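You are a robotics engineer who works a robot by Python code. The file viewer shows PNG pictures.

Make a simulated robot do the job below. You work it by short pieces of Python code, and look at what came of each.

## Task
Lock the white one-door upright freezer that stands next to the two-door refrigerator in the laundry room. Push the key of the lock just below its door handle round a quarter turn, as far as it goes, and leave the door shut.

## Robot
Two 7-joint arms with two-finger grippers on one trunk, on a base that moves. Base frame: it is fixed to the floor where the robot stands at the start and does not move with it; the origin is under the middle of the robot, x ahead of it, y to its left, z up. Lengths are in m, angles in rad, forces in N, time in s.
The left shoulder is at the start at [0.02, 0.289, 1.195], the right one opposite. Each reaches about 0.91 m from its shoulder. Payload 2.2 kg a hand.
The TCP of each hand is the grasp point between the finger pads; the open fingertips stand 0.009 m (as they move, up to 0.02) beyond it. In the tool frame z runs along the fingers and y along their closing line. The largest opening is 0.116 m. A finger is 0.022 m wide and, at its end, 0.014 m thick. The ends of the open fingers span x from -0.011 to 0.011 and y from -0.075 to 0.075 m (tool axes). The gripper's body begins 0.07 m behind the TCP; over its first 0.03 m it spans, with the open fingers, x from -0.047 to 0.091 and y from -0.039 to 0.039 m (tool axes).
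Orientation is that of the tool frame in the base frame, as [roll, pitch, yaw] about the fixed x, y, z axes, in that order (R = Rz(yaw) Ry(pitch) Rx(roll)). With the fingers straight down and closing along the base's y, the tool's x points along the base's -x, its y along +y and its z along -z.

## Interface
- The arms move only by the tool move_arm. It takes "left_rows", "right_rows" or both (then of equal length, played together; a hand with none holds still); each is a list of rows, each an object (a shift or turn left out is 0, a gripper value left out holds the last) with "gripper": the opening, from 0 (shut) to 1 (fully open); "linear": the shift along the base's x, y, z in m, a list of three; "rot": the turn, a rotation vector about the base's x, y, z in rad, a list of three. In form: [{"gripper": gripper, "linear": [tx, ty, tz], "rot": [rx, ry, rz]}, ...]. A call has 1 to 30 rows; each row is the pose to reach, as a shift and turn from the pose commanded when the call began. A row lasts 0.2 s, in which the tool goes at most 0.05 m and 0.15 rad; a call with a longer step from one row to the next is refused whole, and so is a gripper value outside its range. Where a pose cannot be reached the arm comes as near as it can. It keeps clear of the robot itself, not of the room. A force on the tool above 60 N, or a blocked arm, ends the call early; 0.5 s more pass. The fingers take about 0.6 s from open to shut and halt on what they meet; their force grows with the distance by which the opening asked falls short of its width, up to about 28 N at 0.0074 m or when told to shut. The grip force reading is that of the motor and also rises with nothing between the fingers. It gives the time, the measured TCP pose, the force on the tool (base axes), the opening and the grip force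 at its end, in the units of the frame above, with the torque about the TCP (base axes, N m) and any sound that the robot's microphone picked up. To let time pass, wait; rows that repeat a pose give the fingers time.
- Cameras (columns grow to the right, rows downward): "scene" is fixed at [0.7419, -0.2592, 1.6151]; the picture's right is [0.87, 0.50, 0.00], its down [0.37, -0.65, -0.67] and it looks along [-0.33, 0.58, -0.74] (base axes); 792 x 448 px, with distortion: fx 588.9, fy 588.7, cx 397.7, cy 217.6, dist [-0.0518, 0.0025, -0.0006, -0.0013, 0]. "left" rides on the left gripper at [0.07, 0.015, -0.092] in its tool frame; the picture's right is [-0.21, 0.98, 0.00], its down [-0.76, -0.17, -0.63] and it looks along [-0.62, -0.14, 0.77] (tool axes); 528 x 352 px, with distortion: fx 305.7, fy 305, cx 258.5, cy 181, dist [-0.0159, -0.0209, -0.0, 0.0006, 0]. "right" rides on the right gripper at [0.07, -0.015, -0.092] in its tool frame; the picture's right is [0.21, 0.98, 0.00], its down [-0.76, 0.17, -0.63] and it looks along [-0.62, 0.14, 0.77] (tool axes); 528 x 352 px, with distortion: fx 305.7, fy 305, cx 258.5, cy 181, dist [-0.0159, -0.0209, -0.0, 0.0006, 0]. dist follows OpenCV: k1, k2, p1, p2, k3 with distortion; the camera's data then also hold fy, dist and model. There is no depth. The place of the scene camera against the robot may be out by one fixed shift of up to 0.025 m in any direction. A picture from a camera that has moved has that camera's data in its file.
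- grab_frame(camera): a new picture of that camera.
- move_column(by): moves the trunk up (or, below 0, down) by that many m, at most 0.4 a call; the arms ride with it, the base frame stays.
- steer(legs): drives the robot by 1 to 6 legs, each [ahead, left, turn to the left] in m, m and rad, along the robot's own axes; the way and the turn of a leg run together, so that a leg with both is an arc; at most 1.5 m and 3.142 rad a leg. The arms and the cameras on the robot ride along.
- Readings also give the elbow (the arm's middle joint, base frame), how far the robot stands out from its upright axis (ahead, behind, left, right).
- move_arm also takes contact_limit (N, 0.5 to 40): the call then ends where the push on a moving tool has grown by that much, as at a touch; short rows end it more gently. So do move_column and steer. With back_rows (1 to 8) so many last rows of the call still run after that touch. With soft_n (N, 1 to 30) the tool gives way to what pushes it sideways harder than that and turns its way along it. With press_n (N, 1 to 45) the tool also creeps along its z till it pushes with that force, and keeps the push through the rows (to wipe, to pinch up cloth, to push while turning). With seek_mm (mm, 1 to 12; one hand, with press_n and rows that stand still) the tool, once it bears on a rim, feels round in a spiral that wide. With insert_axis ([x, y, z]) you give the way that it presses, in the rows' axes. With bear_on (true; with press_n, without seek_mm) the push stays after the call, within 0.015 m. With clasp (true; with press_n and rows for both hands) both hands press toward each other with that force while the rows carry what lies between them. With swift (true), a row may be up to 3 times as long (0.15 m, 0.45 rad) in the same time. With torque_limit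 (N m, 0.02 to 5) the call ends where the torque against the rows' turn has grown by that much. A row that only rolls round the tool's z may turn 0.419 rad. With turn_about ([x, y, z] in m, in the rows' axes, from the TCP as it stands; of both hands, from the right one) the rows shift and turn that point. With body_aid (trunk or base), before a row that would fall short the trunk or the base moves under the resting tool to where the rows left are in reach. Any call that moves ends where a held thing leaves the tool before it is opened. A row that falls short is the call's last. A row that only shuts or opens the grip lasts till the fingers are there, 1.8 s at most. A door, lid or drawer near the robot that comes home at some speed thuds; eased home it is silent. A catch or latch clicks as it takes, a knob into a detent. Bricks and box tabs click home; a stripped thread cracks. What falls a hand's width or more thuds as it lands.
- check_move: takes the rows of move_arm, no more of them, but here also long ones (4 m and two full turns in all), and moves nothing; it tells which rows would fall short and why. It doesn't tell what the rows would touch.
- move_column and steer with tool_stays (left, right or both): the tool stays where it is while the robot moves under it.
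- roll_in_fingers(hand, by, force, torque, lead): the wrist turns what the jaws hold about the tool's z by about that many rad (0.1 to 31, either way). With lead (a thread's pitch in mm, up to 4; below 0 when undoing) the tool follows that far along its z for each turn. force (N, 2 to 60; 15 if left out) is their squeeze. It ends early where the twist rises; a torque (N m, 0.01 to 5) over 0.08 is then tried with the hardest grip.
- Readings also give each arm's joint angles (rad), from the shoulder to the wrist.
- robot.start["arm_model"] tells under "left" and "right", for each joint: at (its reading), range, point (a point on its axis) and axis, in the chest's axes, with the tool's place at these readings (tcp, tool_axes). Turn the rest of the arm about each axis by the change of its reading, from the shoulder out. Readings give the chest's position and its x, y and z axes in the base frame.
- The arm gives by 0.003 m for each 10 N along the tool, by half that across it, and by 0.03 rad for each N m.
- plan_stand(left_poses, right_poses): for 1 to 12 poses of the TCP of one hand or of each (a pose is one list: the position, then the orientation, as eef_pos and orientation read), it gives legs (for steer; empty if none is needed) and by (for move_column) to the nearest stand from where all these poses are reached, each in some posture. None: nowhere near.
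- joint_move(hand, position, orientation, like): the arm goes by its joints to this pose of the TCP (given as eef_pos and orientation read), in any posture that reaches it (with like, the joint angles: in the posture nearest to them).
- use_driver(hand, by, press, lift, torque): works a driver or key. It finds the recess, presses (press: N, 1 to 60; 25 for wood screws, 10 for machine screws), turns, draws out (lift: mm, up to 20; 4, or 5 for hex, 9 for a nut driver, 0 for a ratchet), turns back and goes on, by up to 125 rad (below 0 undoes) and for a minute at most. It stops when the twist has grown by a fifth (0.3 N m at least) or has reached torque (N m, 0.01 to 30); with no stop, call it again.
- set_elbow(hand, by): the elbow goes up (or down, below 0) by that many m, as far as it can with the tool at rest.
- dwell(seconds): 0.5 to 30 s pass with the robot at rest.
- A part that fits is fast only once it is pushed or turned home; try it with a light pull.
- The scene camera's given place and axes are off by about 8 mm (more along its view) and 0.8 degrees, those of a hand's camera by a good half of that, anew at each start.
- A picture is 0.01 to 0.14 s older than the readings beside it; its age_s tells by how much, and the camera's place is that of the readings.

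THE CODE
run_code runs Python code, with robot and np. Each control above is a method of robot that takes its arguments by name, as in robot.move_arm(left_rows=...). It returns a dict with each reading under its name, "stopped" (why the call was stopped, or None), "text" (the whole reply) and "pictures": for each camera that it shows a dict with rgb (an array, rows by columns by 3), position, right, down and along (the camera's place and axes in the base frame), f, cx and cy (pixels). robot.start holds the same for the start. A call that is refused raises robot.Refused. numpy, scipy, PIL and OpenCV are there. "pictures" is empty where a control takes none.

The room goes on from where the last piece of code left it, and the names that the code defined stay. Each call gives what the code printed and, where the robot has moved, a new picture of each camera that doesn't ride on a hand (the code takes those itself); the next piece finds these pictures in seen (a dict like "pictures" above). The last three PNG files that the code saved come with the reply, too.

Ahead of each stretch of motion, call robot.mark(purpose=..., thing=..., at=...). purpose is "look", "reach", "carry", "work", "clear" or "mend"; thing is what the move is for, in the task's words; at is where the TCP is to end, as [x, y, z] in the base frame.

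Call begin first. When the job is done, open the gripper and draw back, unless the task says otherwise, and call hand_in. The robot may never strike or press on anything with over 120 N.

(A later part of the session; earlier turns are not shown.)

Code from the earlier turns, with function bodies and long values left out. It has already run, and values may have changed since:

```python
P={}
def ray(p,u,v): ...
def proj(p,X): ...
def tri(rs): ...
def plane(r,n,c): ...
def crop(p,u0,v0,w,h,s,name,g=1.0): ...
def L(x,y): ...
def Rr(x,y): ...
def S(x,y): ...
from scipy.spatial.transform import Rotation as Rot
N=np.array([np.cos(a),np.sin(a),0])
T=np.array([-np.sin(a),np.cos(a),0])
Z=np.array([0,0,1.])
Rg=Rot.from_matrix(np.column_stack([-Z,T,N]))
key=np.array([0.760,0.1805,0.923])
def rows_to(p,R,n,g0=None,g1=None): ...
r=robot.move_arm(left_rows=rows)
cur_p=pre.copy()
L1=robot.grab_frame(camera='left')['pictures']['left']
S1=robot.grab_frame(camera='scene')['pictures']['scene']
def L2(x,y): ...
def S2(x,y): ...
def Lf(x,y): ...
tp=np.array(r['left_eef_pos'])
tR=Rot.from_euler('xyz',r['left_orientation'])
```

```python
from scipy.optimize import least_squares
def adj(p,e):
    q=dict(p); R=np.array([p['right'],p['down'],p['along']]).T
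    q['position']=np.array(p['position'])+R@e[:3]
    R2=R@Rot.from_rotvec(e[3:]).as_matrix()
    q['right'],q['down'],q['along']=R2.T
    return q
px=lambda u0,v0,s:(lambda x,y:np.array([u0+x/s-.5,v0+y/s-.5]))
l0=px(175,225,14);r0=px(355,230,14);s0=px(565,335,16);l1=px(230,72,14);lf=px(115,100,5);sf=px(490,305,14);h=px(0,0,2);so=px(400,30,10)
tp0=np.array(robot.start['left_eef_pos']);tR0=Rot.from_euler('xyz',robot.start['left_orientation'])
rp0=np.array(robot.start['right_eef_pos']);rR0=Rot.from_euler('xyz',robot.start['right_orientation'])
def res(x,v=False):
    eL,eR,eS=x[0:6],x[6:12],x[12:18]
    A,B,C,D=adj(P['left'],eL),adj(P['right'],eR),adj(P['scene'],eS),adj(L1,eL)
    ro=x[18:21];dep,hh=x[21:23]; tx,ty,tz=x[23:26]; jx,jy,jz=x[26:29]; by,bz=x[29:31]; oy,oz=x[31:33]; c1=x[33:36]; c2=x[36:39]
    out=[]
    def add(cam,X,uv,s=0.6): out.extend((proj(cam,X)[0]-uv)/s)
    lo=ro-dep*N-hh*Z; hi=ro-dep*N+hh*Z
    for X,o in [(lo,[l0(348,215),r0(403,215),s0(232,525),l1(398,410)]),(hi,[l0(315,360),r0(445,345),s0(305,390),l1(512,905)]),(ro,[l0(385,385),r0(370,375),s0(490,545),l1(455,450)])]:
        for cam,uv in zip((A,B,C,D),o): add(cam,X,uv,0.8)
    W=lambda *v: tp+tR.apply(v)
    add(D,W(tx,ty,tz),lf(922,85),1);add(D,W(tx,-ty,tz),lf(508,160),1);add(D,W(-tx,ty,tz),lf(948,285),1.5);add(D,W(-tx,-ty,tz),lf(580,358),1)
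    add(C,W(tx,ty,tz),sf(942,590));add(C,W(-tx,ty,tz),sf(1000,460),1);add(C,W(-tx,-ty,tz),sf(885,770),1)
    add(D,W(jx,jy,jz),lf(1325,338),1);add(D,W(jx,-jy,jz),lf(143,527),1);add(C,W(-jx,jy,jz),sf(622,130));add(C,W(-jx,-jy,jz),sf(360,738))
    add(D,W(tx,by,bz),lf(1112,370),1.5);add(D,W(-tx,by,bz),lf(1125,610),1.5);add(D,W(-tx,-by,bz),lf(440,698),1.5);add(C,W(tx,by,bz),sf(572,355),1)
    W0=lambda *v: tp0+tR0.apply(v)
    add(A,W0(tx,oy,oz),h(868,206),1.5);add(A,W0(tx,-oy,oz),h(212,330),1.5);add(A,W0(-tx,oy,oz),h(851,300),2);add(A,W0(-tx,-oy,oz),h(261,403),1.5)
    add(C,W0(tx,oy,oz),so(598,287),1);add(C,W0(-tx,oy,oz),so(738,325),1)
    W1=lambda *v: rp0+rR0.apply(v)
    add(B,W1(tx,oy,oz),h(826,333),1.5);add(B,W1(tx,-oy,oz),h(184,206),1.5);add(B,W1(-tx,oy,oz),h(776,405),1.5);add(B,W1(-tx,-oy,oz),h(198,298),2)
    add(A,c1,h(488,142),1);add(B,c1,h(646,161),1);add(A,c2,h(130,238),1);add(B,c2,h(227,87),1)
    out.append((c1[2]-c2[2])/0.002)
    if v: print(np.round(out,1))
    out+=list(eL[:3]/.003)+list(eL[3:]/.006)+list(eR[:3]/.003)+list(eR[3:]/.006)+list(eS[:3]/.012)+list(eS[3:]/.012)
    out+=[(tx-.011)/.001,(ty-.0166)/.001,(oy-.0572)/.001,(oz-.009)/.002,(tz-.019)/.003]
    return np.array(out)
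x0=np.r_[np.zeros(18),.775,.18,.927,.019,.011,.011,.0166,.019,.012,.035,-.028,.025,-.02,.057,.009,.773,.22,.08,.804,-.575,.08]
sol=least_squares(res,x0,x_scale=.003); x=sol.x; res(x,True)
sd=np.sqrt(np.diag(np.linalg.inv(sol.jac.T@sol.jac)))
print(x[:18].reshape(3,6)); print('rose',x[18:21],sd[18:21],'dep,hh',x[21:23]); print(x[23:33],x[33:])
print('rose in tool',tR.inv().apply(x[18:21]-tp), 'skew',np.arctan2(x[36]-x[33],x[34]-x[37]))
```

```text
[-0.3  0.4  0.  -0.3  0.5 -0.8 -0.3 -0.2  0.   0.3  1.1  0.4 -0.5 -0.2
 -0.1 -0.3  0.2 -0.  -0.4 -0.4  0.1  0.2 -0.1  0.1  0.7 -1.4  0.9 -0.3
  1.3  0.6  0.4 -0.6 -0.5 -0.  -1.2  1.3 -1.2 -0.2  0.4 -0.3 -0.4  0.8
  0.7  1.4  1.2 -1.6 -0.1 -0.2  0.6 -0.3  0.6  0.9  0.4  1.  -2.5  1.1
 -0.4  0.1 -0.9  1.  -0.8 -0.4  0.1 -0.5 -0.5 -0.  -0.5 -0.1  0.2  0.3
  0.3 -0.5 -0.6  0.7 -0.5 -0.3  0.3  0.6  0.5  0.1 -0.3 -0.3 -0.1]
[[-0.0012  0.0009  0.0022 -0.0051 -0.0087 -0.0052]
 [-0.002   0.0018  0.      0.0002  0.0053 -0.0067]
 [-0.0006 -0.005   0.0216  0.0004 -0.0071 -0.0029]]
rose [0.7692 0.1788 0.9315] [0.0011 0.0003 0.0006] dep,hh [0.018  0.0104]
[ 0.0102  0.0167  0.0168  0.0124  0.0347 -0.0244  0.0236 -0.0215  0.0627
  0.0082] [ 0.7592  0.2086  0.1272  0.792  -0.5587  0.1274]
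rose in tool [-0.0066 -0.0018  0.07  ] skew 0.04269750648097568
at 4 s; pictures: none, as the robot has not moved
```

```python
def res2(x):
    o=res(x); o[-3]=(x[31]-.061)/.001
    return np.r_[o,((x[33:36]-x[18:21])@N-0.002)/0.001]
sol=least_squares(res2,x,x_scale=.003,loss='soft_l1'); x=sol.x; res(x,True)
sd=np.sqrt(np.diag(np.linalg.inv(sol.jac.T@sol.jac)))
print(x[:18].reshape(3,6)); print('rose',x[18:21],sd[18:21],'dep,hh',x[21:23]); print(x[23:33],x[33:])
print('rose in tool',tR.inv().apply(x[18:21]-tp), 'skew',np.arctan2(x[36]-x[33],x[34]-x[37]))
D=adj(L1,x[:6]);C=adj(S1,x[12:18])
print('handle low foot',tri([ray(D,*lf(815,343)),ray(C,*s0(640,265))]))
for uv in [(600-0.5-13,337),(585,334),(604,290)]: print(plane(ray(C,*uv),T,T@x[18:21]))
print('key tilt',[plane(ray(D,*l1(*q)),N,N@x[18:21]-x[21]) for q in [(405,440),(505,860),(320,440),(500,400)]])
print(tR.as_matrix())
```

```text
[-0.4  0.2  0.1 -0.3  0.3 -0.7 -0.1 -0.1 -0.   0.2  1.2  0.5 -0.4 -0.2
 -0.  -0.3  0.2 -0.2 -0.3 -0.4  0.1  0.3 -0.2  0.3  0.2 -1.1  0.7 -0.
  0.9  0.8  0.2 -0.3 -0.   0.1 -0.8  1.1 -0.9  0.2  0.1 -0.4  0.   0.9
  0.6  0.1  0.3 -0.8 -0.1 -0.2  0.5 -0.4  0.6  1.   0.   0.6 -2.6  0.7
 -0.9 -0.  -1.   0.7 -1.3 -0.6 -0.  -0.3 -0.2  0.3 -0.4  0.   0.1  0.1
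  0.4 -0.5 -0.6  0.4  0.  -0.1 -0.2  0.7  0.6  0.1 -0.3 -0.3 -0.1]
[[-0.0017  0.0003 -0.0009 -0.0057 -0.0044 -0.0038]
 [-0.0013  0.001  -0.0032 -0.0012  0.0009 -0.0088]
 [-0.0033 -0.0045  0.0216  0.0008 -0.0028 -0.0035]]
rose [0.7702 0.1793 0.9309] [0.0012 0.0004 0.0006] dep,hh [0.0182 0.0106]
[ 0.0105  0.0171  0.0182  0.0127  0.0358 -0.024   0.0244 -0.0212  0.0651
  0.0098] [ 0.7709  0.2111  0.0963  0.8039 -0.5778  0.0965]
rose in tool [-0.006  -0.0013  0.071 ] skew 0.041780071530687045
handle low foot (array([0.7696, 0.1793, 0.9771]), [np.float64(0.0009981515820744287), np.float64(0.0009981515820744716)])
[0.7446 0.1783 0.9882]
[0.7416 0.1782 0.9928]
[0.7404 0.1782 1.0829]
key tilt [array([0.7521, 0.1787, 0.9216]), array([0.7521, 0.1787, 0.9396]), array([0.7522, 0.1757, 0.9209]), array([0.7519, 0.1824, 0.9208])]
[[-0.0014 -0.041   0.9992]
 [-0.0024  0.9992  0.041 ]
 [-1.     -0.0024 -0.0015]]
at 4 s; pictures: none, as the robot has not moved
```

```python
rose=x[18:21].copy(); eL=x[:6].copy(); eS=x[12:18].copy()
grasp=rose-0.0235*N
cmd=cur_p+(grasp-tp)
robot.mark(purpose='reach',thing='key of the freezer lock',at=list(map(float,grasp)))
r=robot.move_arm(left_rows=rows_to(cmd,Rg,7,0.3,0.18),contact_limit=6); print(r['text'])
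cur_p=cmd.copy()
def look():
    global L3,S3
    L3=robot.grab_frame(camera='left')['pictures']['left']
    S3=robot.grab_frame(camera='scene')['pictures']['scene']
    crop(L3,150,70,220,170,5,'l.png',0.7)
    crop(S3,530,315,100,85,10,'s.png',0.8)
look()
print(grasp,(proj(adj(L3,eL),rose)-[150,70]+.5)*5)
```

```text
t: 6.5
left_eef_pos: [0.7457, 0.1785, 0.9316]
left_orientation: [1.167, 1.57, 1.208]
left_ft_force: [-0.9, 0.1, -0.1]
left_moment: [-0.01, 0.0, -0.01]
left_finger_gap: 0.0192
left_finger_force: 0.1
left_joint angles: [1.749, -0.169, 0.113, 1.332, 0.246, 1.19, -0.178]
left_elbow: [0.3787, 0.2223, 1.2309]
right_eef_pos: [0.4594, -0.1087, 1.1654]
right_orientation: [-3.139, -0.002, 3.141]
right_ft_force: [-0.5, -0.5, -0.4]
right_moment: [-0.01, -0.03, -0.02]
right_finger_gap: 0.1143
right_finger_force: 0.1
right_joint angles: [2.763, -0.096, 0.41, 1.721, -0.079, -1.035, 0.456]
right_elbow: [0.1809, -0.2398, 1.5228]
left joints allow a turn about the tool's z of: [1.047, -4.887]
trunk travel left (down, up): [-0.339, 0.151]
robot x, y, heading: [0.001, 0.0006, 0.0]
stands out: [0.769, 0.303, 0.355, 0.351]
chest position: [0.0062, -0.0005, 1.1929]
chest axes: [[1.0, 0.0, -0.0046], [0.0, 1.0, -0.0001], [0.0046, 0.0001, 1.0]]
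[0.7468 0.1784 0.9309] [[560.5217 360.7673]]
at 7 s; pictures: scene, l.png, s.png
```

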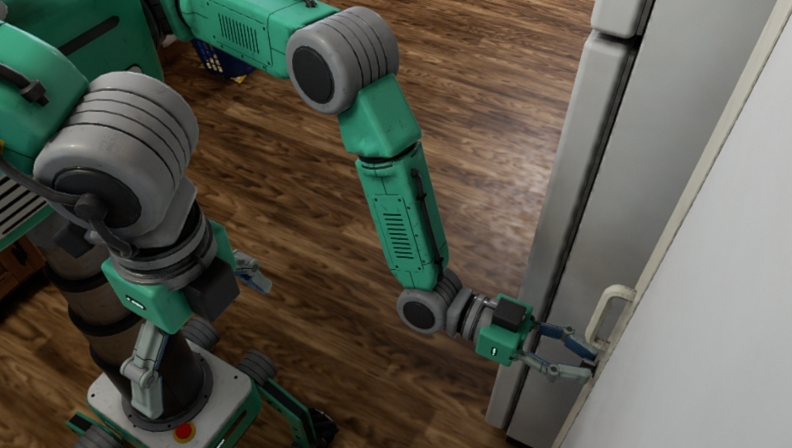

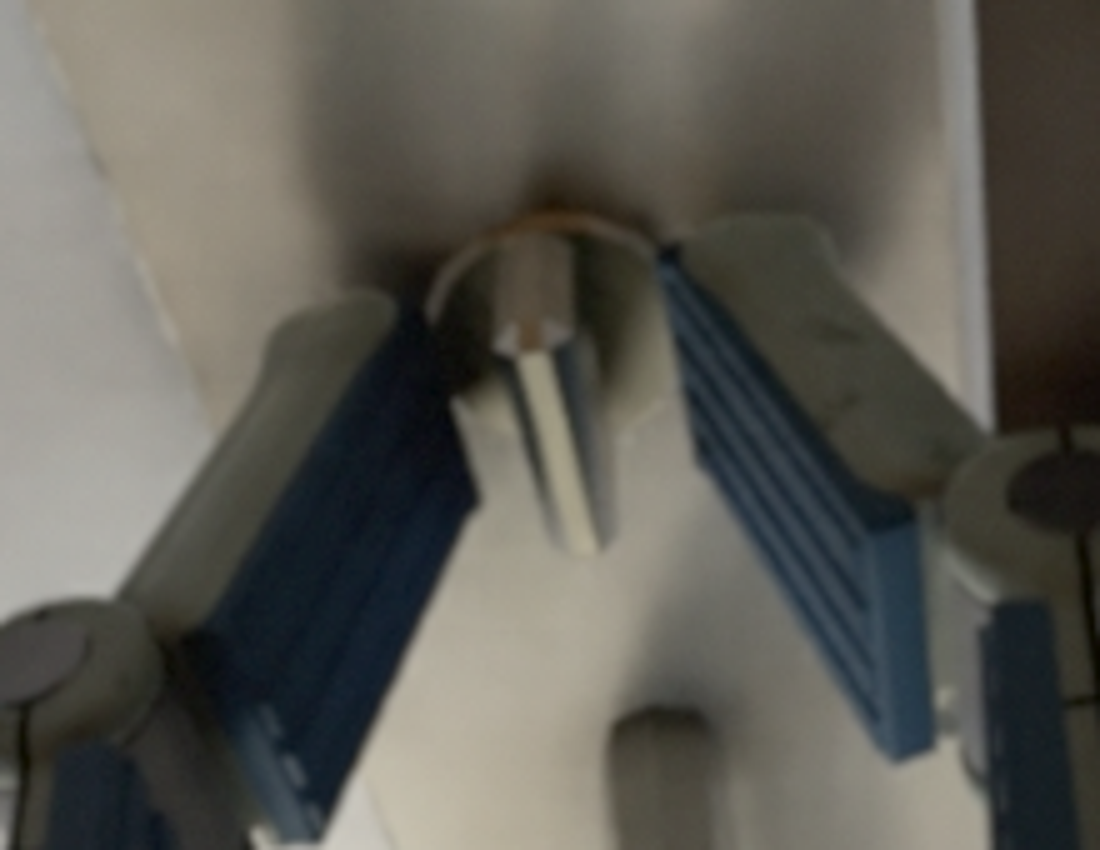

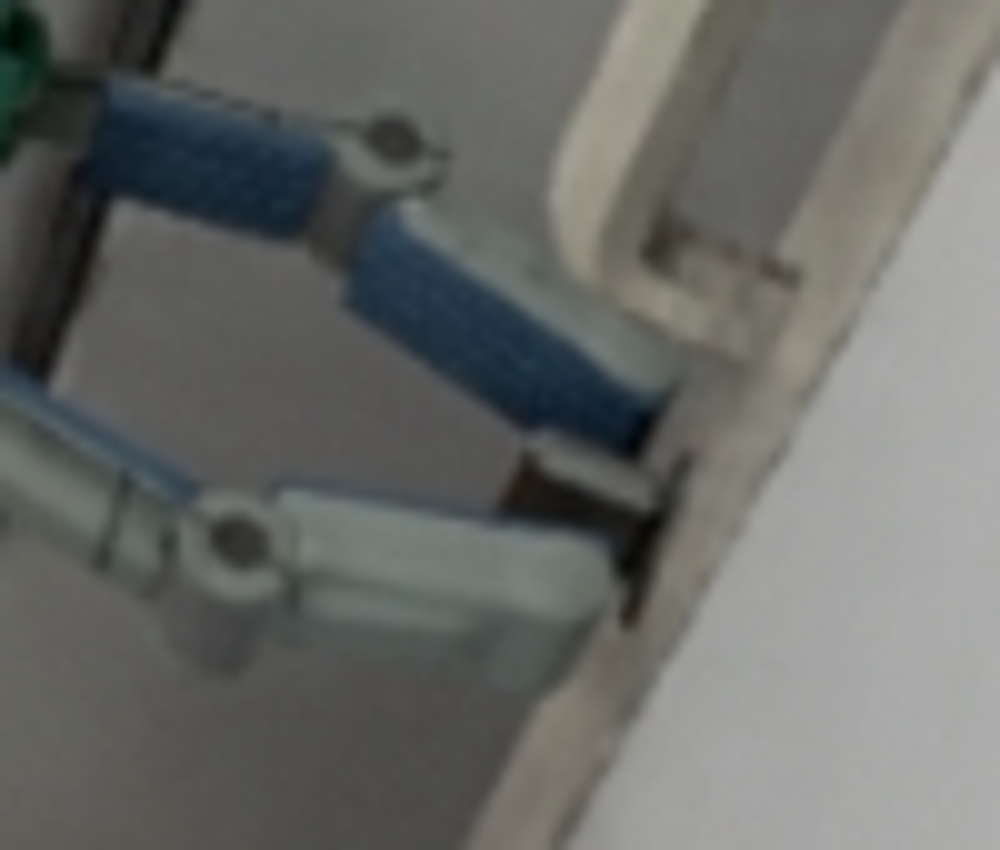

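```python
l3=px(150,70,5); s3=px(530,315,10)
tp3=np.array(r['left_eef_pos']); tR3=Rot.from_euler('xyz',r['left_orientation'])
def res3(x,v=False):
    o=list(res2(x[:39])); n0=len(o)
    D=adj(L3,x[:6]);C=adj(S3,x[12:18]); ro=x[18:21];dep,hh=x[21:23];tx=x[23];jx=x[26]
    ty,tz,jy,jz=x[39:43]; dd=x[43:46]; D['position']=D['position']+dd
    def add(cam,X,uv,s=0.6): o.extend((proj(cam,X)[0]-uv)/s)
    add(D,ro-dep*N-hh*Z,l3(532,345));add(D,ro-dep*N+hh*Z,l3(585,555));add(D,ro,l3(553,338),1);add(D,ro-hh*Z,l3(535,235),1)
    W=lambda *v: tp3+dd+tR3.apply(v)
    add(D,W(tx,ty,tz),l3(658,255),1);add(D,W(tx,-ty,tz),l3(418,300),1.5);add(D,W(-tx,ty,tz),l3(697,458),1);add(D,W(-tx,-ty,tz),l3(481,500),1)
    add(C,W(-jx,jy,jz),s3(395,140));add(C,W(-jx,-jy,jz),s3(240,542));add(C,W(-tx,ty,tz),s3(662,405),1)
    add(D,W(jx,jy,jz),l3(1072,492),1);add(D,W(jx,-jy,jz),l3(30,660),1.5)
    if v: print(np.round(o[n0:],1))
    return np.r_[o,dd/.0005]
sol=least_squares(res3,np.r_[x,.01,.019,.03,-.023,0,0,0],x_scale=.003,loss='soft_l1'); y=sol.x; res3(y,True)
print(y[:18].reshape(3,6)); print('rose',y[18:21],y[21:23],y[39:])
print('rose in tool',tR3.inv().apply(y[18:21]-tp3-y[43:46]))
```

```text
[-0.4  0.4  0.3 -0.   1.2  0.2 -0.4  0.   0.2  0.3  0.3  0.3  0.2  0.2
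 -0.1 -0.6  0.7 -1.3  0.1  0.4 -0.   0.7 -0.4  0.2  0.2  0.5]
[[-0.0017  0.0007 -0.0011 -0.0045 -0.0042 -0.0042]
 [-0.0013  0.0014 -0.0036 -0.0004  0.0006 -0.0088]
 [-0.0038 -0.0054  0.0206  0.0003 -0.0025 -0.0027]]
rose [0.7702 0.1793 0.9309] [0.0181 0.0106] [ 0.0102  0.0214  0.0329 -0.0202 -0.0024 -0.0001  0.0006]
rose in tool [ 0.0013 -0.0002  0.0269]
at 7 s; pictures: none, as the robot has not moved
```

```python
d=0.0018*N-0.001*Z
robot.mark(purpose='reach',thing='key of the freezer lock',at=list(map(float,tp3+d)))
r=robot.move_arm(left_rows=[{'linear':list(map(float,d)),'gripper':0.1},{'linear':list(map(float,d)),'gripper':0.0}]); print(r['text'])
cur_p=cur_p+d
look()
for sgn in (1,-1):
    print(robot.check_move(left_rows=[{'rot':list(map(float,N*sgn*t))} for t in np.linspace(0.1,1.7,17)])['text'])
```

```text
t: 7.4
left_eef_pos: [0.749, 0.1778, 0.931]
left_orientation: [1.79, 1.57, 1.828]
left_ft_force: [0.7, -0.2, 0.2]
left_moment: [-0.02, 0.02, -0.05]
left_finger_gap: 0.0058
left_finger_force: 28.1
left_joint angles: [1.744, -0.169, 0.112, 1.321, 0.244, 1.183, -0.18]
left_elbow: [0.3794, 0.2242, 1.2244]
right_eef_pos: [0.4593, -0.1087, 1.1654]
right_orientation: [-3.139, -0.002, 3.141]
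right_ft_force: [0.2, 0.0, 0.1]
right_moment: [-0.04, -0.03, -0.01]
right_finger_gap: 0.1143
right_finger_force: 0.0
right_joint angles: [2.763, -0.096, 0.41, 1.721, -0.079, -1.035, 0.456]
right_elbow: [0.1809, -0.2398, 1.5228]
left joints allow a turn about the tool's z of: [1.047, -4.887]
trunk travel left (down, up): [-0.339, 0.151]
robot x, y, heading: [0.001, 0.0006, 0.0]
stands out: [0.77, 0.303, 0.355, 0.351]
chest position: [0.0061, -0.0005, 1.1929]
chest axes: [[1.0, 0.0, -0.0045], [0.0, 1.0, -0.0001], [0.0045, 0.0001, 1.0]]
every row is in reach
every row is in reach
at 7 s; pictures: scene, l.png, s.png
```

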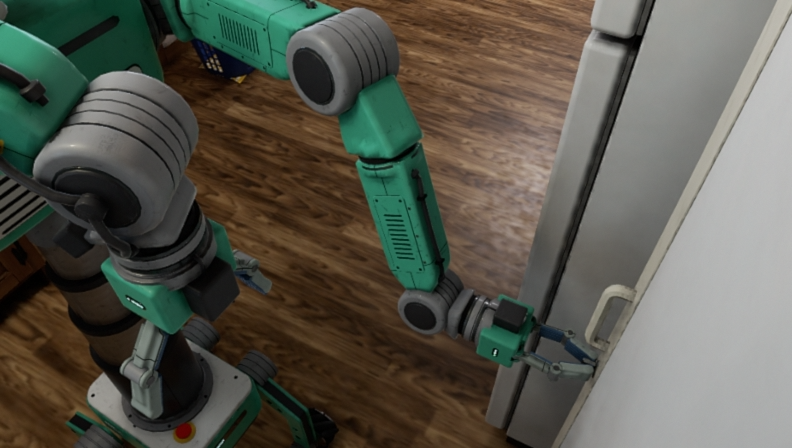

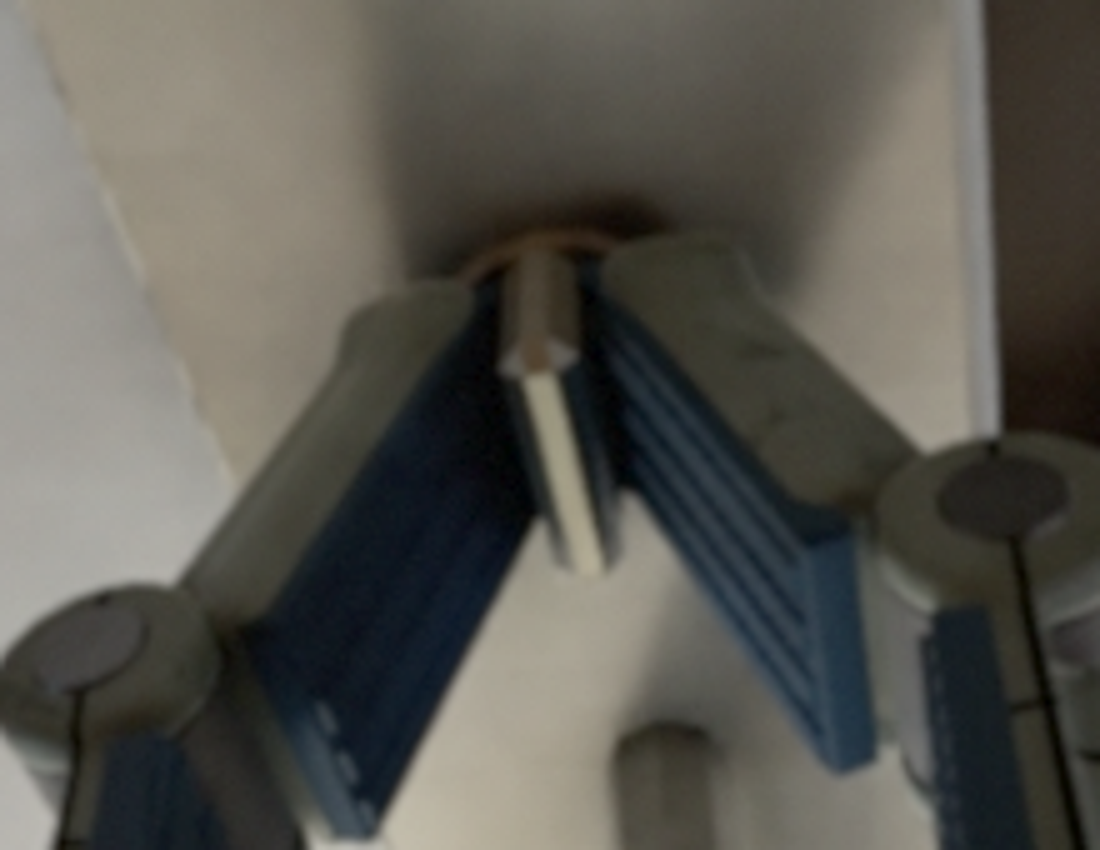

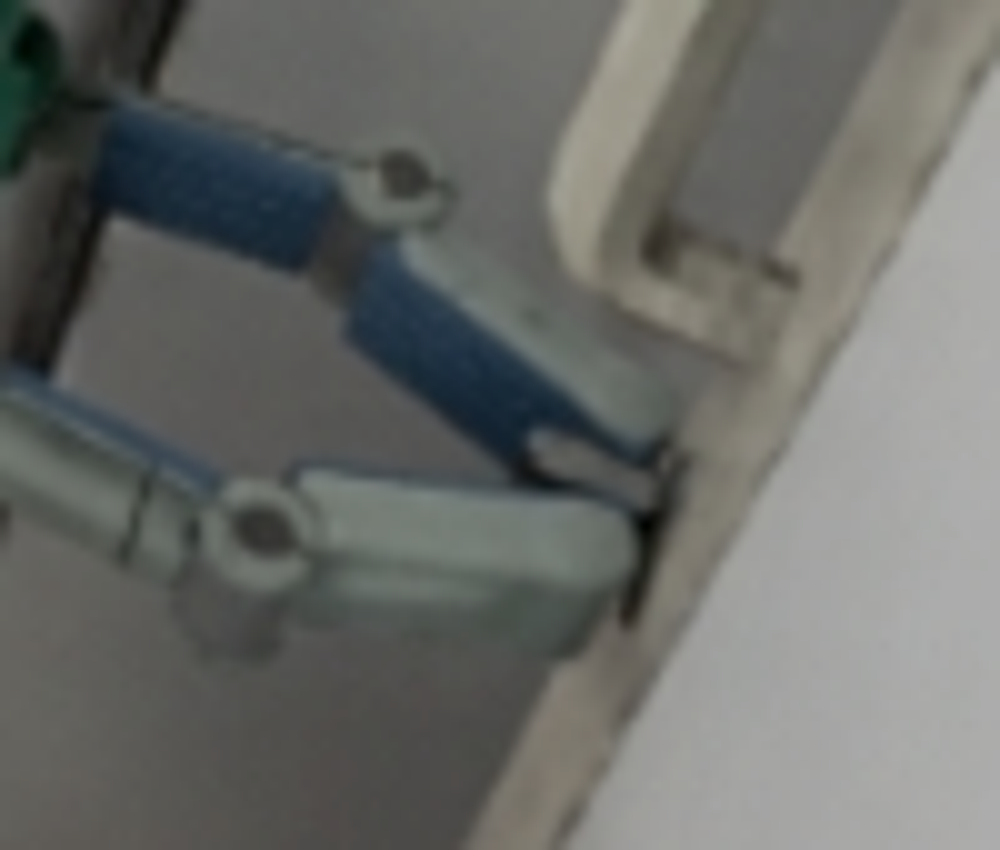

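```python
def ang(r): return float((Rot.from_euler('xyz',r['left_orientation'])*Rg.inv()).as_rotvec()@N)
robot.mark(purpose='work',thing='key of the freezer lock',at=r['left_eef_pos'])
steps=[0.025]*4+[0.04,0.05,0.07]+[0.1]*10+[0.08,0.06,0.05,0.04]+[0.03]*6
th=np.cumsum(steps); print(th[-1],len(th))
r=robot.move_arm(left_rows=[{'rot':list(map(float,-N*t))} for t in th],torque_limit=0.25); print(r['text']); print(ang(r))
look()
```

```text
1.6700000000000004 27
t: 8.3
left_eef_pos: [0.749, 0.1778, 0.931]
left_orientation: [-1.497, 1.568, -1.458]
left_ft_force: [0.1, -1.0, -0.1]
left_moment: [0.09, -0.02, -0.02]
left_finger_gap: 0.0058
left_finger_force: 28.4
left_joint angles: [1.744, -0.168, 0.113, 1.321, 0.243, 1.185, -0.176]
left_elbow: [0.3794, 0.2242, 1.2244]
right_eef_pos: [0.4594, -0.1088, 1.1653]
right_orientation: [-3.139, -0.002, 3.141]
right_ft_force: [0.5, -0.3, -0.1]
right_moment: [0.02, 0.03, 0.03]
right_finger_gap: 0.1143
right_finger_force: 0.0
right_joint angles: [2.763, -0.096, 0.41, 1.721, -0.079, -1.035, 0.456]
right_elbow: [0.1809, -0.2398, 1.5228]
left joints allow a turn about the tool's z of: [1.047, -4.887]
trunk travel left (down, up): [-0.339, 0.151]
robot x, y, heading: [0.001, 0.0006, 0.0]
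stands out: [0.77, 0.303, 0.355, 0.351]
chest position: [0.0062, -0.0007, 1.1929]
chest axes: [[1.0, 0.0, -0.0046], [0.0, 1.0, 0.0], [0.0046, 0.0, 1.0]]
stopped in row 3 (left hand): the torque grew by the amount asked; the commanded pose is now the measured one
-0.0027886540596890855
at 8 s; pictures: scene, l.png, s.png
```

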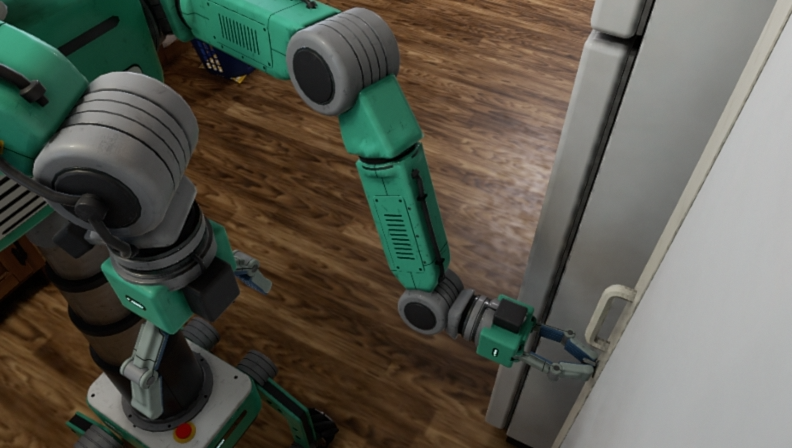

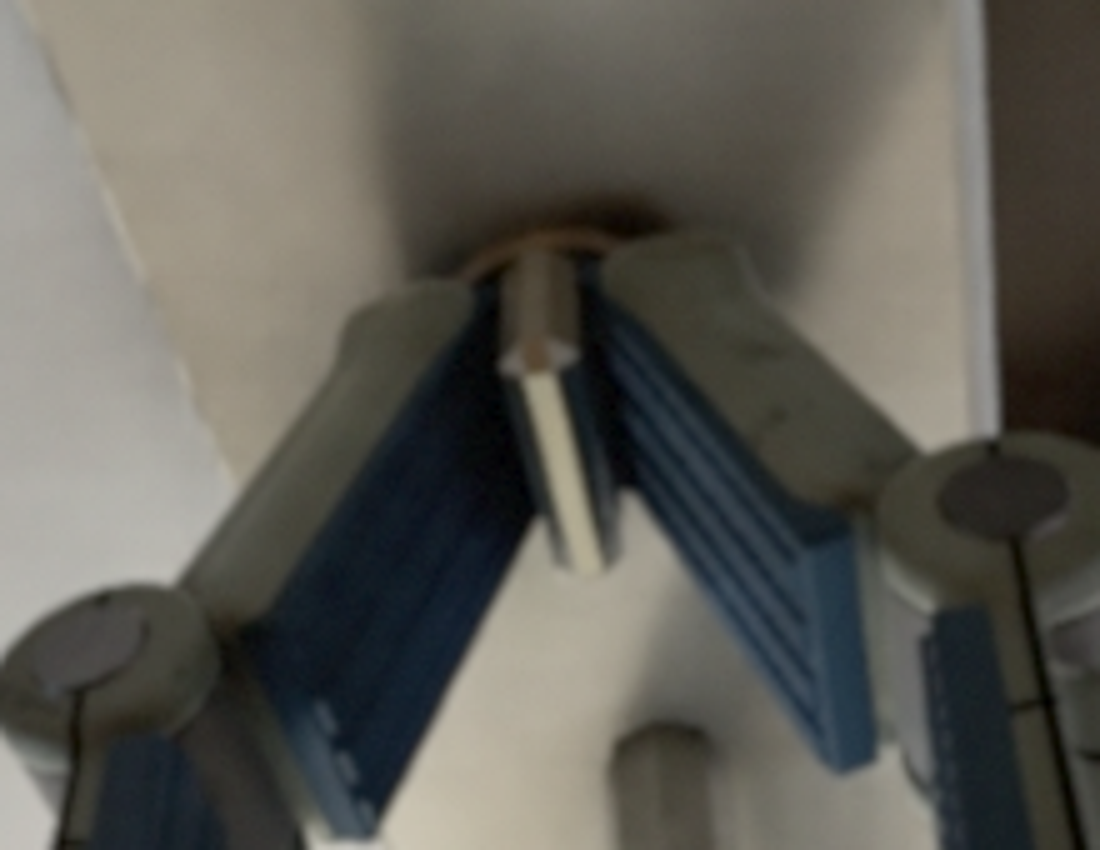

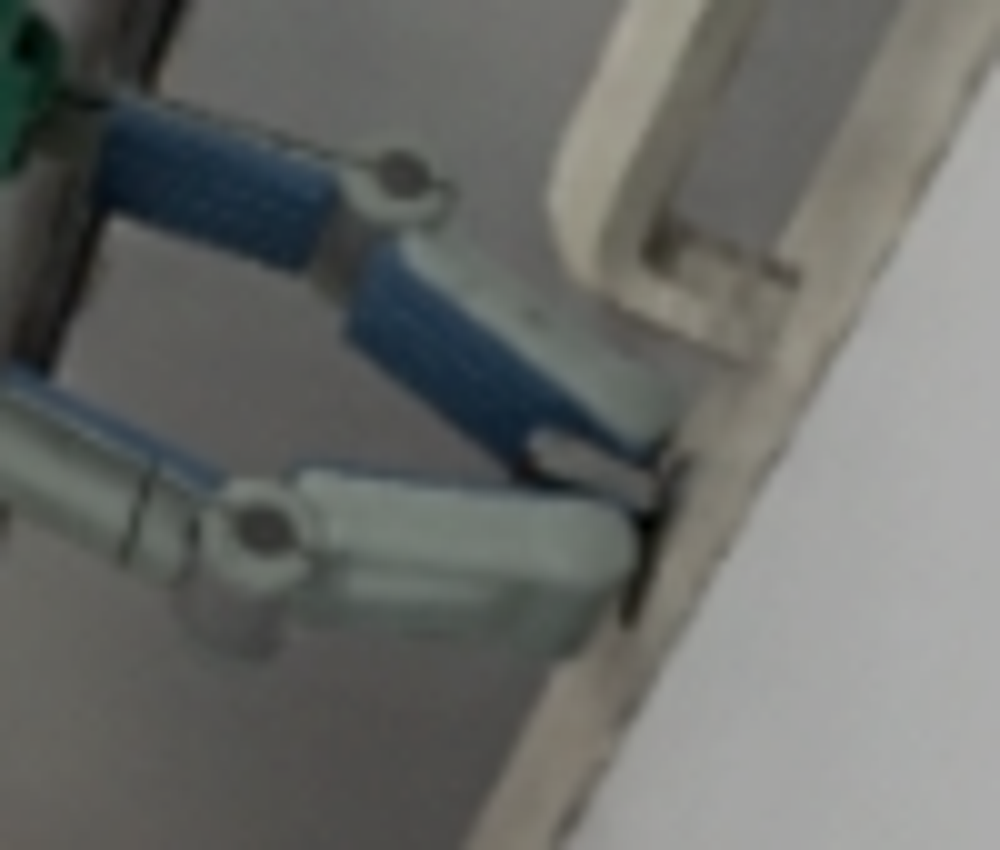

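```python
robot.mark(purpose='work',thing='key of the freezer lock',at=r['left_eef_pos'])
steps=[0.025]*3+[0.04,0.06,0.08]+[0.1]*7
th=np.cumsum(steps); print(th[-1],len(th))
r=robot.move_arm(left_rows=[{'rot':list(map(float,N*t))} for t in th],torque_limit=0.3); print(r['text']); print(ang(r))
look()
print(robot.check_move(left_rows=[{'rot':list(map(float,N*t))} for t in np.linspace(0.05,0.75,15)])['text'])
```

```text
0.9549999999999998 13
t: 11.2
left_eef_pos: [0.749, 0.1778, 0.931]
left_orientation: [1.569, 0.617, 1.609]
left_ft_force: [0.0, 0.2, -0.2]
left_moment: [-0.06, 0.04, 0.06]
left_finger_gap: 0.0058
left_finger_force: 27.5
left_joint angles: [1.747, -0.211, 0.054, 1.321, 0.278, 1.175, -1.08]
left_elbow: [0.3758, 0.2115, 1.2302]
right_eef_pos: [0.4594, -0.1091, 1.1654]
right_orientation: [-3.139, -0.002, 3.141]
right_ft_force: [-0.6, 0.5, 0.3]
right_moment: [-0.03, -0.04, -0.01]
right_finger_gap: 0.1143
right_finger_force: 0.1
right_joint angles: [2.763, -0.096, 0.41, 1.721, -0.079, -1.035, 0.456]
right_elbow: [0.1809, -0.2398, 1.5228]
left joints allow a turn about the tool's z of: [0.873, -5.76]
trunk travel left (down, up): [-0.339, 0.151]
robot x, y, heading: [0.001, 0.0006, 0.0]
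stands out: [0.771, 0.303, 0.356, 0.351]
chest position: [0.0062, -0.001, 1.193]
chest axes: [[1.0, 0.0, -0.0046], [0.0, 1.0, 0.0003], [0.0046, -0.0003, 1.0]]
0.9537959487550556
every row is in reach
at 11 s; pictures: scene, l.png, s.png
```

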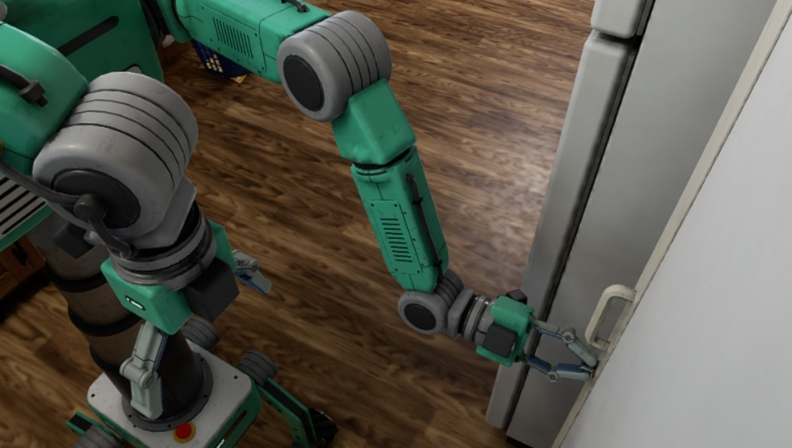

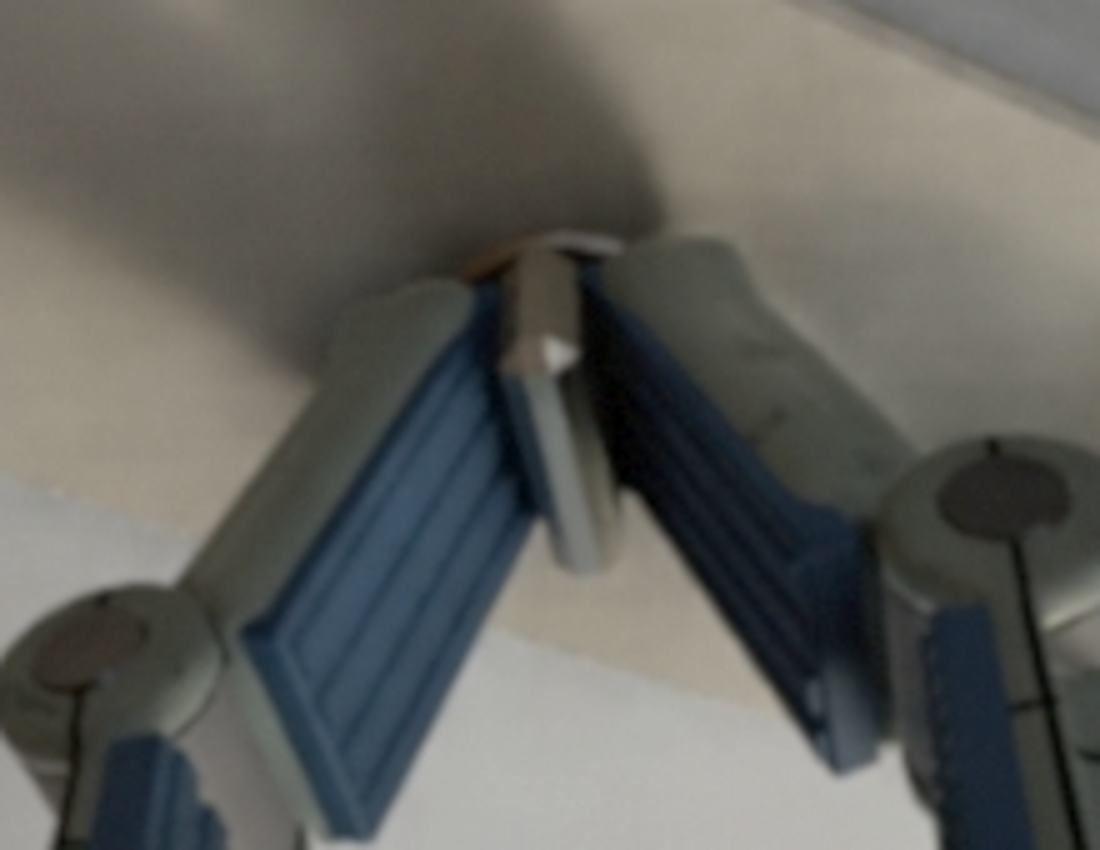

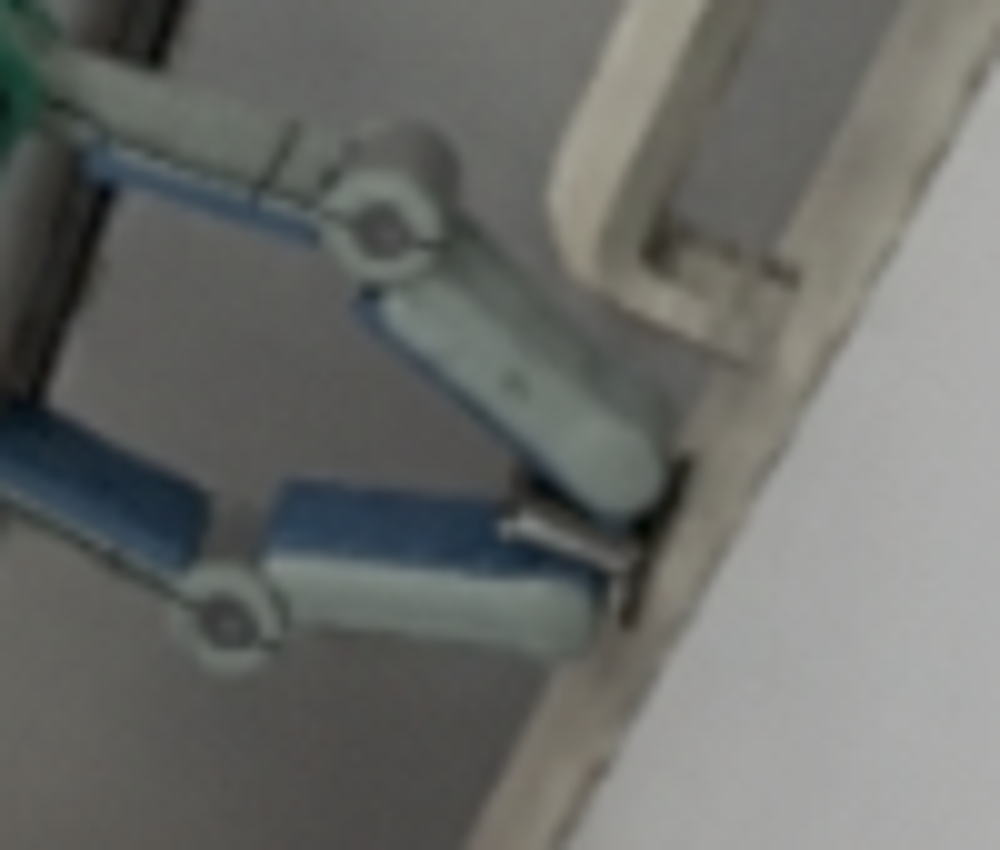

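```python
steps=[0.07,0.1,0.1,0.1,0.09,0.06,0.04]+[0.025]*8
th=np.cumsum(steps); print(th[-1]+0.954)
r=robot.move_arm(left_rows=[{'rot':list(map(float,N*t))} for t in th],torque_limit=0.3); print(r['text']); print(ang(r))
look()
```

```text
1.7140000000000002
t: 13.8
left_eef_pos: [0.749, 0.1778, 0.931]
left_orientation: [1.567, -0.003, 1.61]
left_ft_force: [0.7, -0.3, 0.7]
left_moment: [-0.13, 0.01, -0.07]
left_finger_gap: 0.0058
left_finger_force: 28.1
left_joint angles: [1.747, -0.209, 0.056, 1.321, 0.276, 1.176, -1.703]
left_elbow: [0.3758, 0.2115, 1.2302]
right_eef_pos: [0.4594, -0.109, 1.1654]
right_orientation: [-3.139, -0.002, 3.141]
right_ft_force: [-0.5, -0.4, -0.1]
right_moment: [0.01, -0.02, 0.0]
right_finger_gap: 0.1143
right_finger_force: 0.0
right_joint angles: [2.763, -0.096, 0.41, 1.719, -0.079, -1.037, 0.456]
right_elbow: [0.1809, -0.2398, 1.5228]
left joints allow a turn about the tool's z of: [0.873, -6.283]
trunk travel left (down, up): [-0.338, 0.152]
robot x, y, heading: [0.001, 0.0006, 0.0]
stands out: [0.77, 0.303, 0.356, 0.351]
chest position: [0.0054, 0.0001, 1.1946]
chest axes: [[1.0, 0.0, -0.0046], [0.0, 1.0, 0.0001], [0.0046, -0.0001, 1.0]]
heard: click
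stopped in row 12 (left hand): the torque grew by the amount asked; the commanded pose is now the measured one
1.5737957012981527
at 14 s; pictures: scene, l.png, s.png
```

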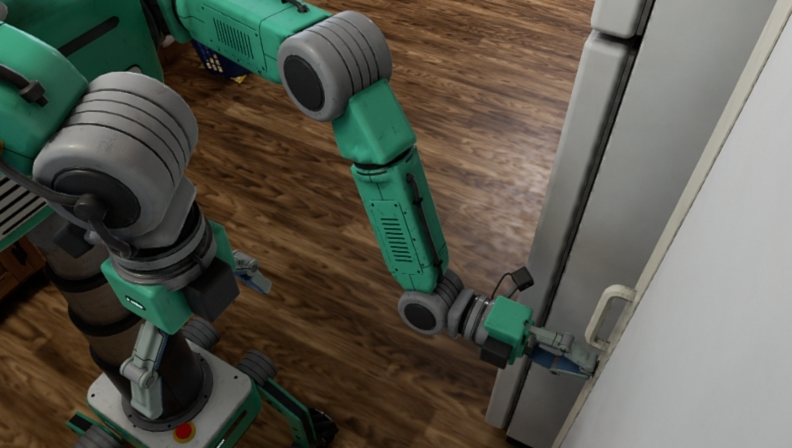

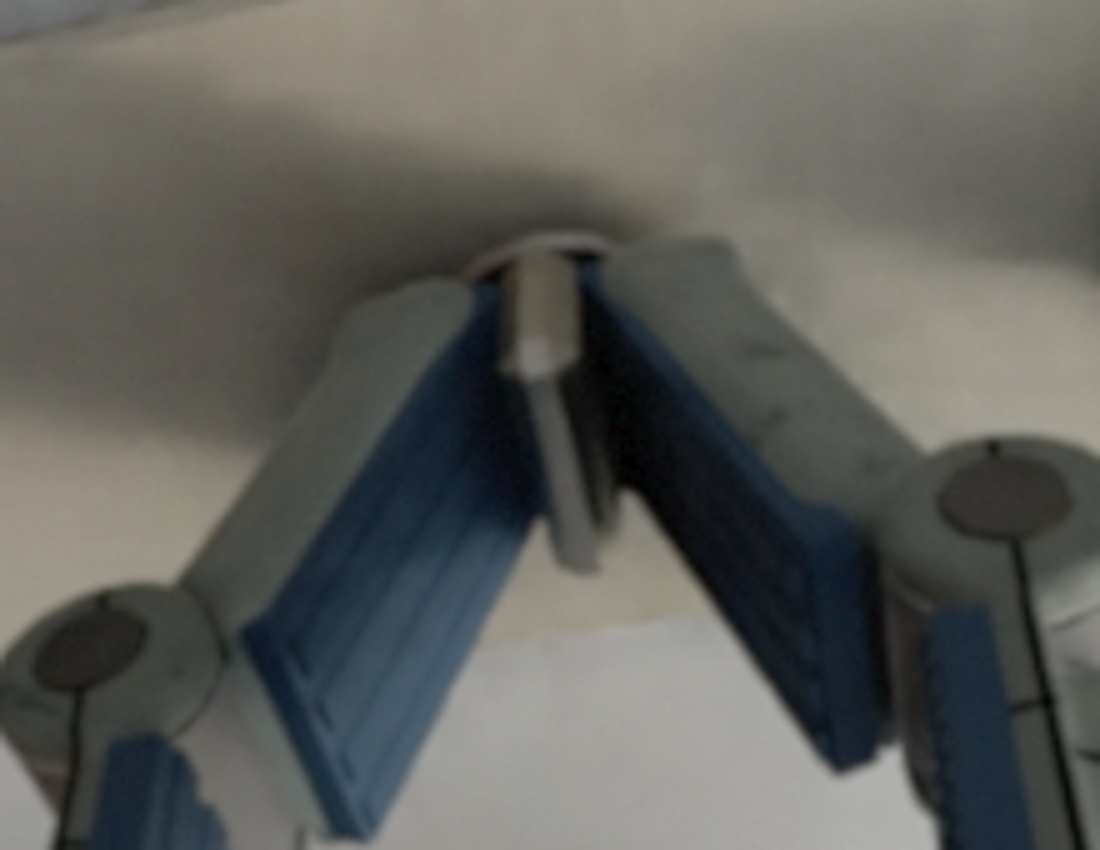

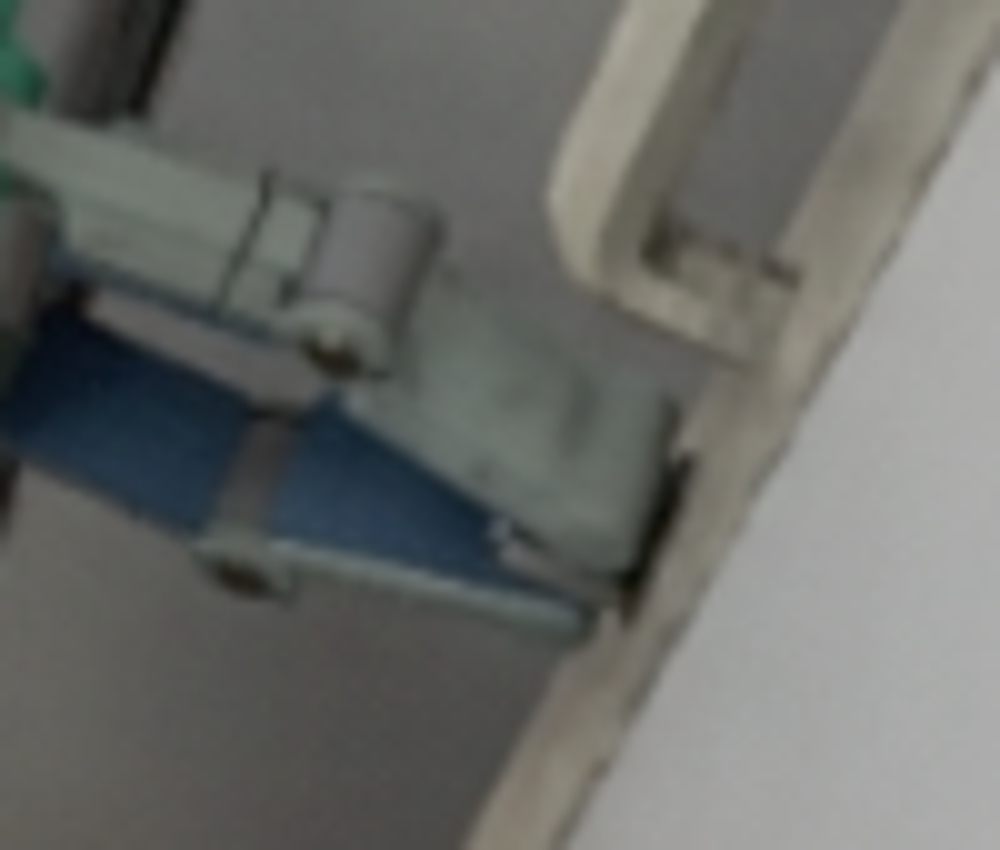

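```python
end=np.array(r['left_eef_pos'])-0.15*N
robot.mark(purpose='clear',thing='key of the freezer lock',at=list(map(float,end)))
rows=[{'gripper':0.2}]+[{'linear':list(map(float,-N*s)),'gripper':g} for s,g in [(0.008,.2),(0.025,.2),(0.05,.2),(0.08,.3),(0.11,.6),(0.135,.9),(0.15,1.)]]
c=robot.check_move(left_rows=rows)['text']; print(c)
if 'every row' in c:
    r=robot.move_arm(left_rows=rows); print(r['text'])
look()
crop(L3,0,0,528,352,2,'l.png',0.8)
```

```text
every row is in reach
t: 16.5
left_eef_pos: [0.5988, 0.1737, 0.9314]
left_orientation: [1.568, -0.005, 1.606]
left_ft_force: [0.5, -0.1, 0.4]
left_moment: [-0.01, 0.03, -0.01]
left_finger_gap: 0.1143
left_finger_force: 0.0
left_joint angles: [1.859, -0.204, 0.18, 1.864, 0.279, 1.62, -1.682]
left_elbow: [0.3721, 0.211, 1.2639]
right_eef_pos: [0.4593, -0.1087, 1.1649]
right_orientation: [-3.139, -0.002, 3.141]
right_ft_force: [0.4, -0.5, 0.1]
right_moment: [-0.01, -0.01, 0.01]
right_finger_gap: 0.1143
right_finger_force: 0.0
right_joint angles: [2.761, -0.098, 0.41, 1.719, -0.079, -1.037, 0.456]
right_elbow: [0.181, -0.242, 1.5218]
left joints allow a turn about the tool's z of: [0.524, -6.283]
trunk travel left (down, up): [-0.338, 0.152]
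robot x, y, heading: [0.001, 0.0006, 0.0]
stands out: [0.608, 0.303, 0.356, 0.351]
chest position: [0.0044, 0.0003, 1.1936]
chest axes: [[1.0, 0.0, -0.0042], [0.0, 1.0, 0.0], [0.0042, 0.0, 1.0]]
at 16 s; pictures: scene, s.png, l.png
```

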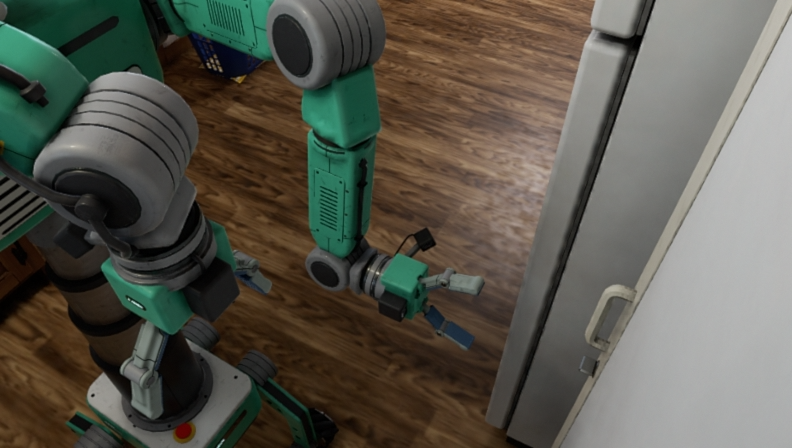

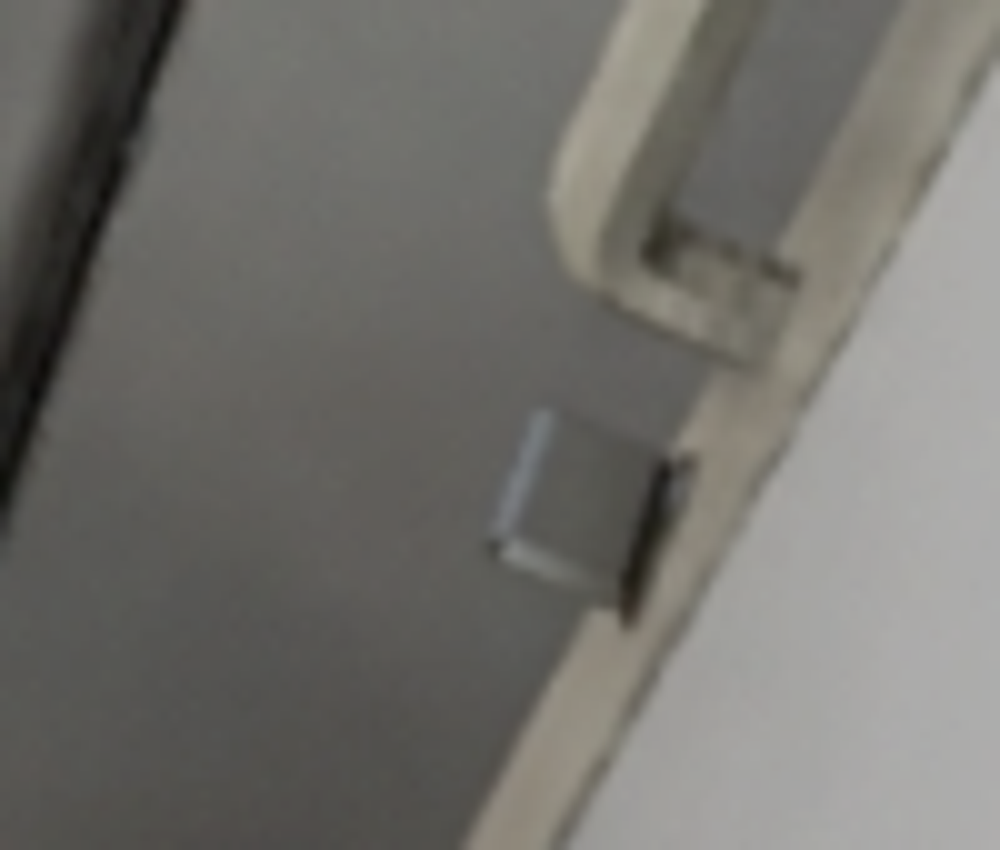

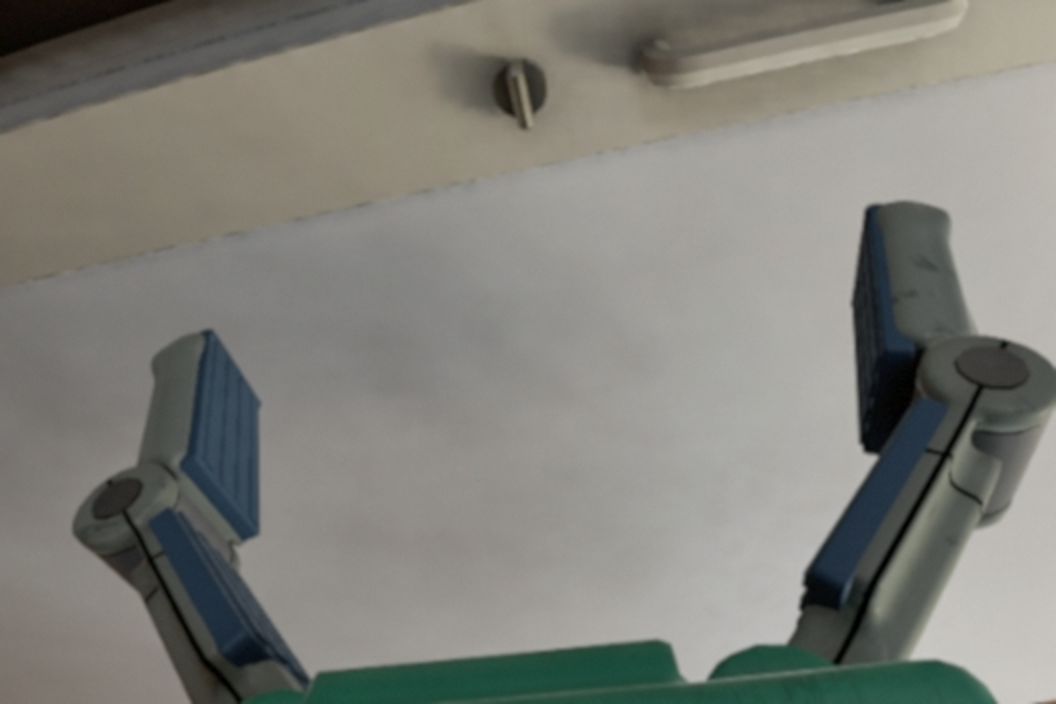

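Request:
hand_in()

```text
Handed in.
```

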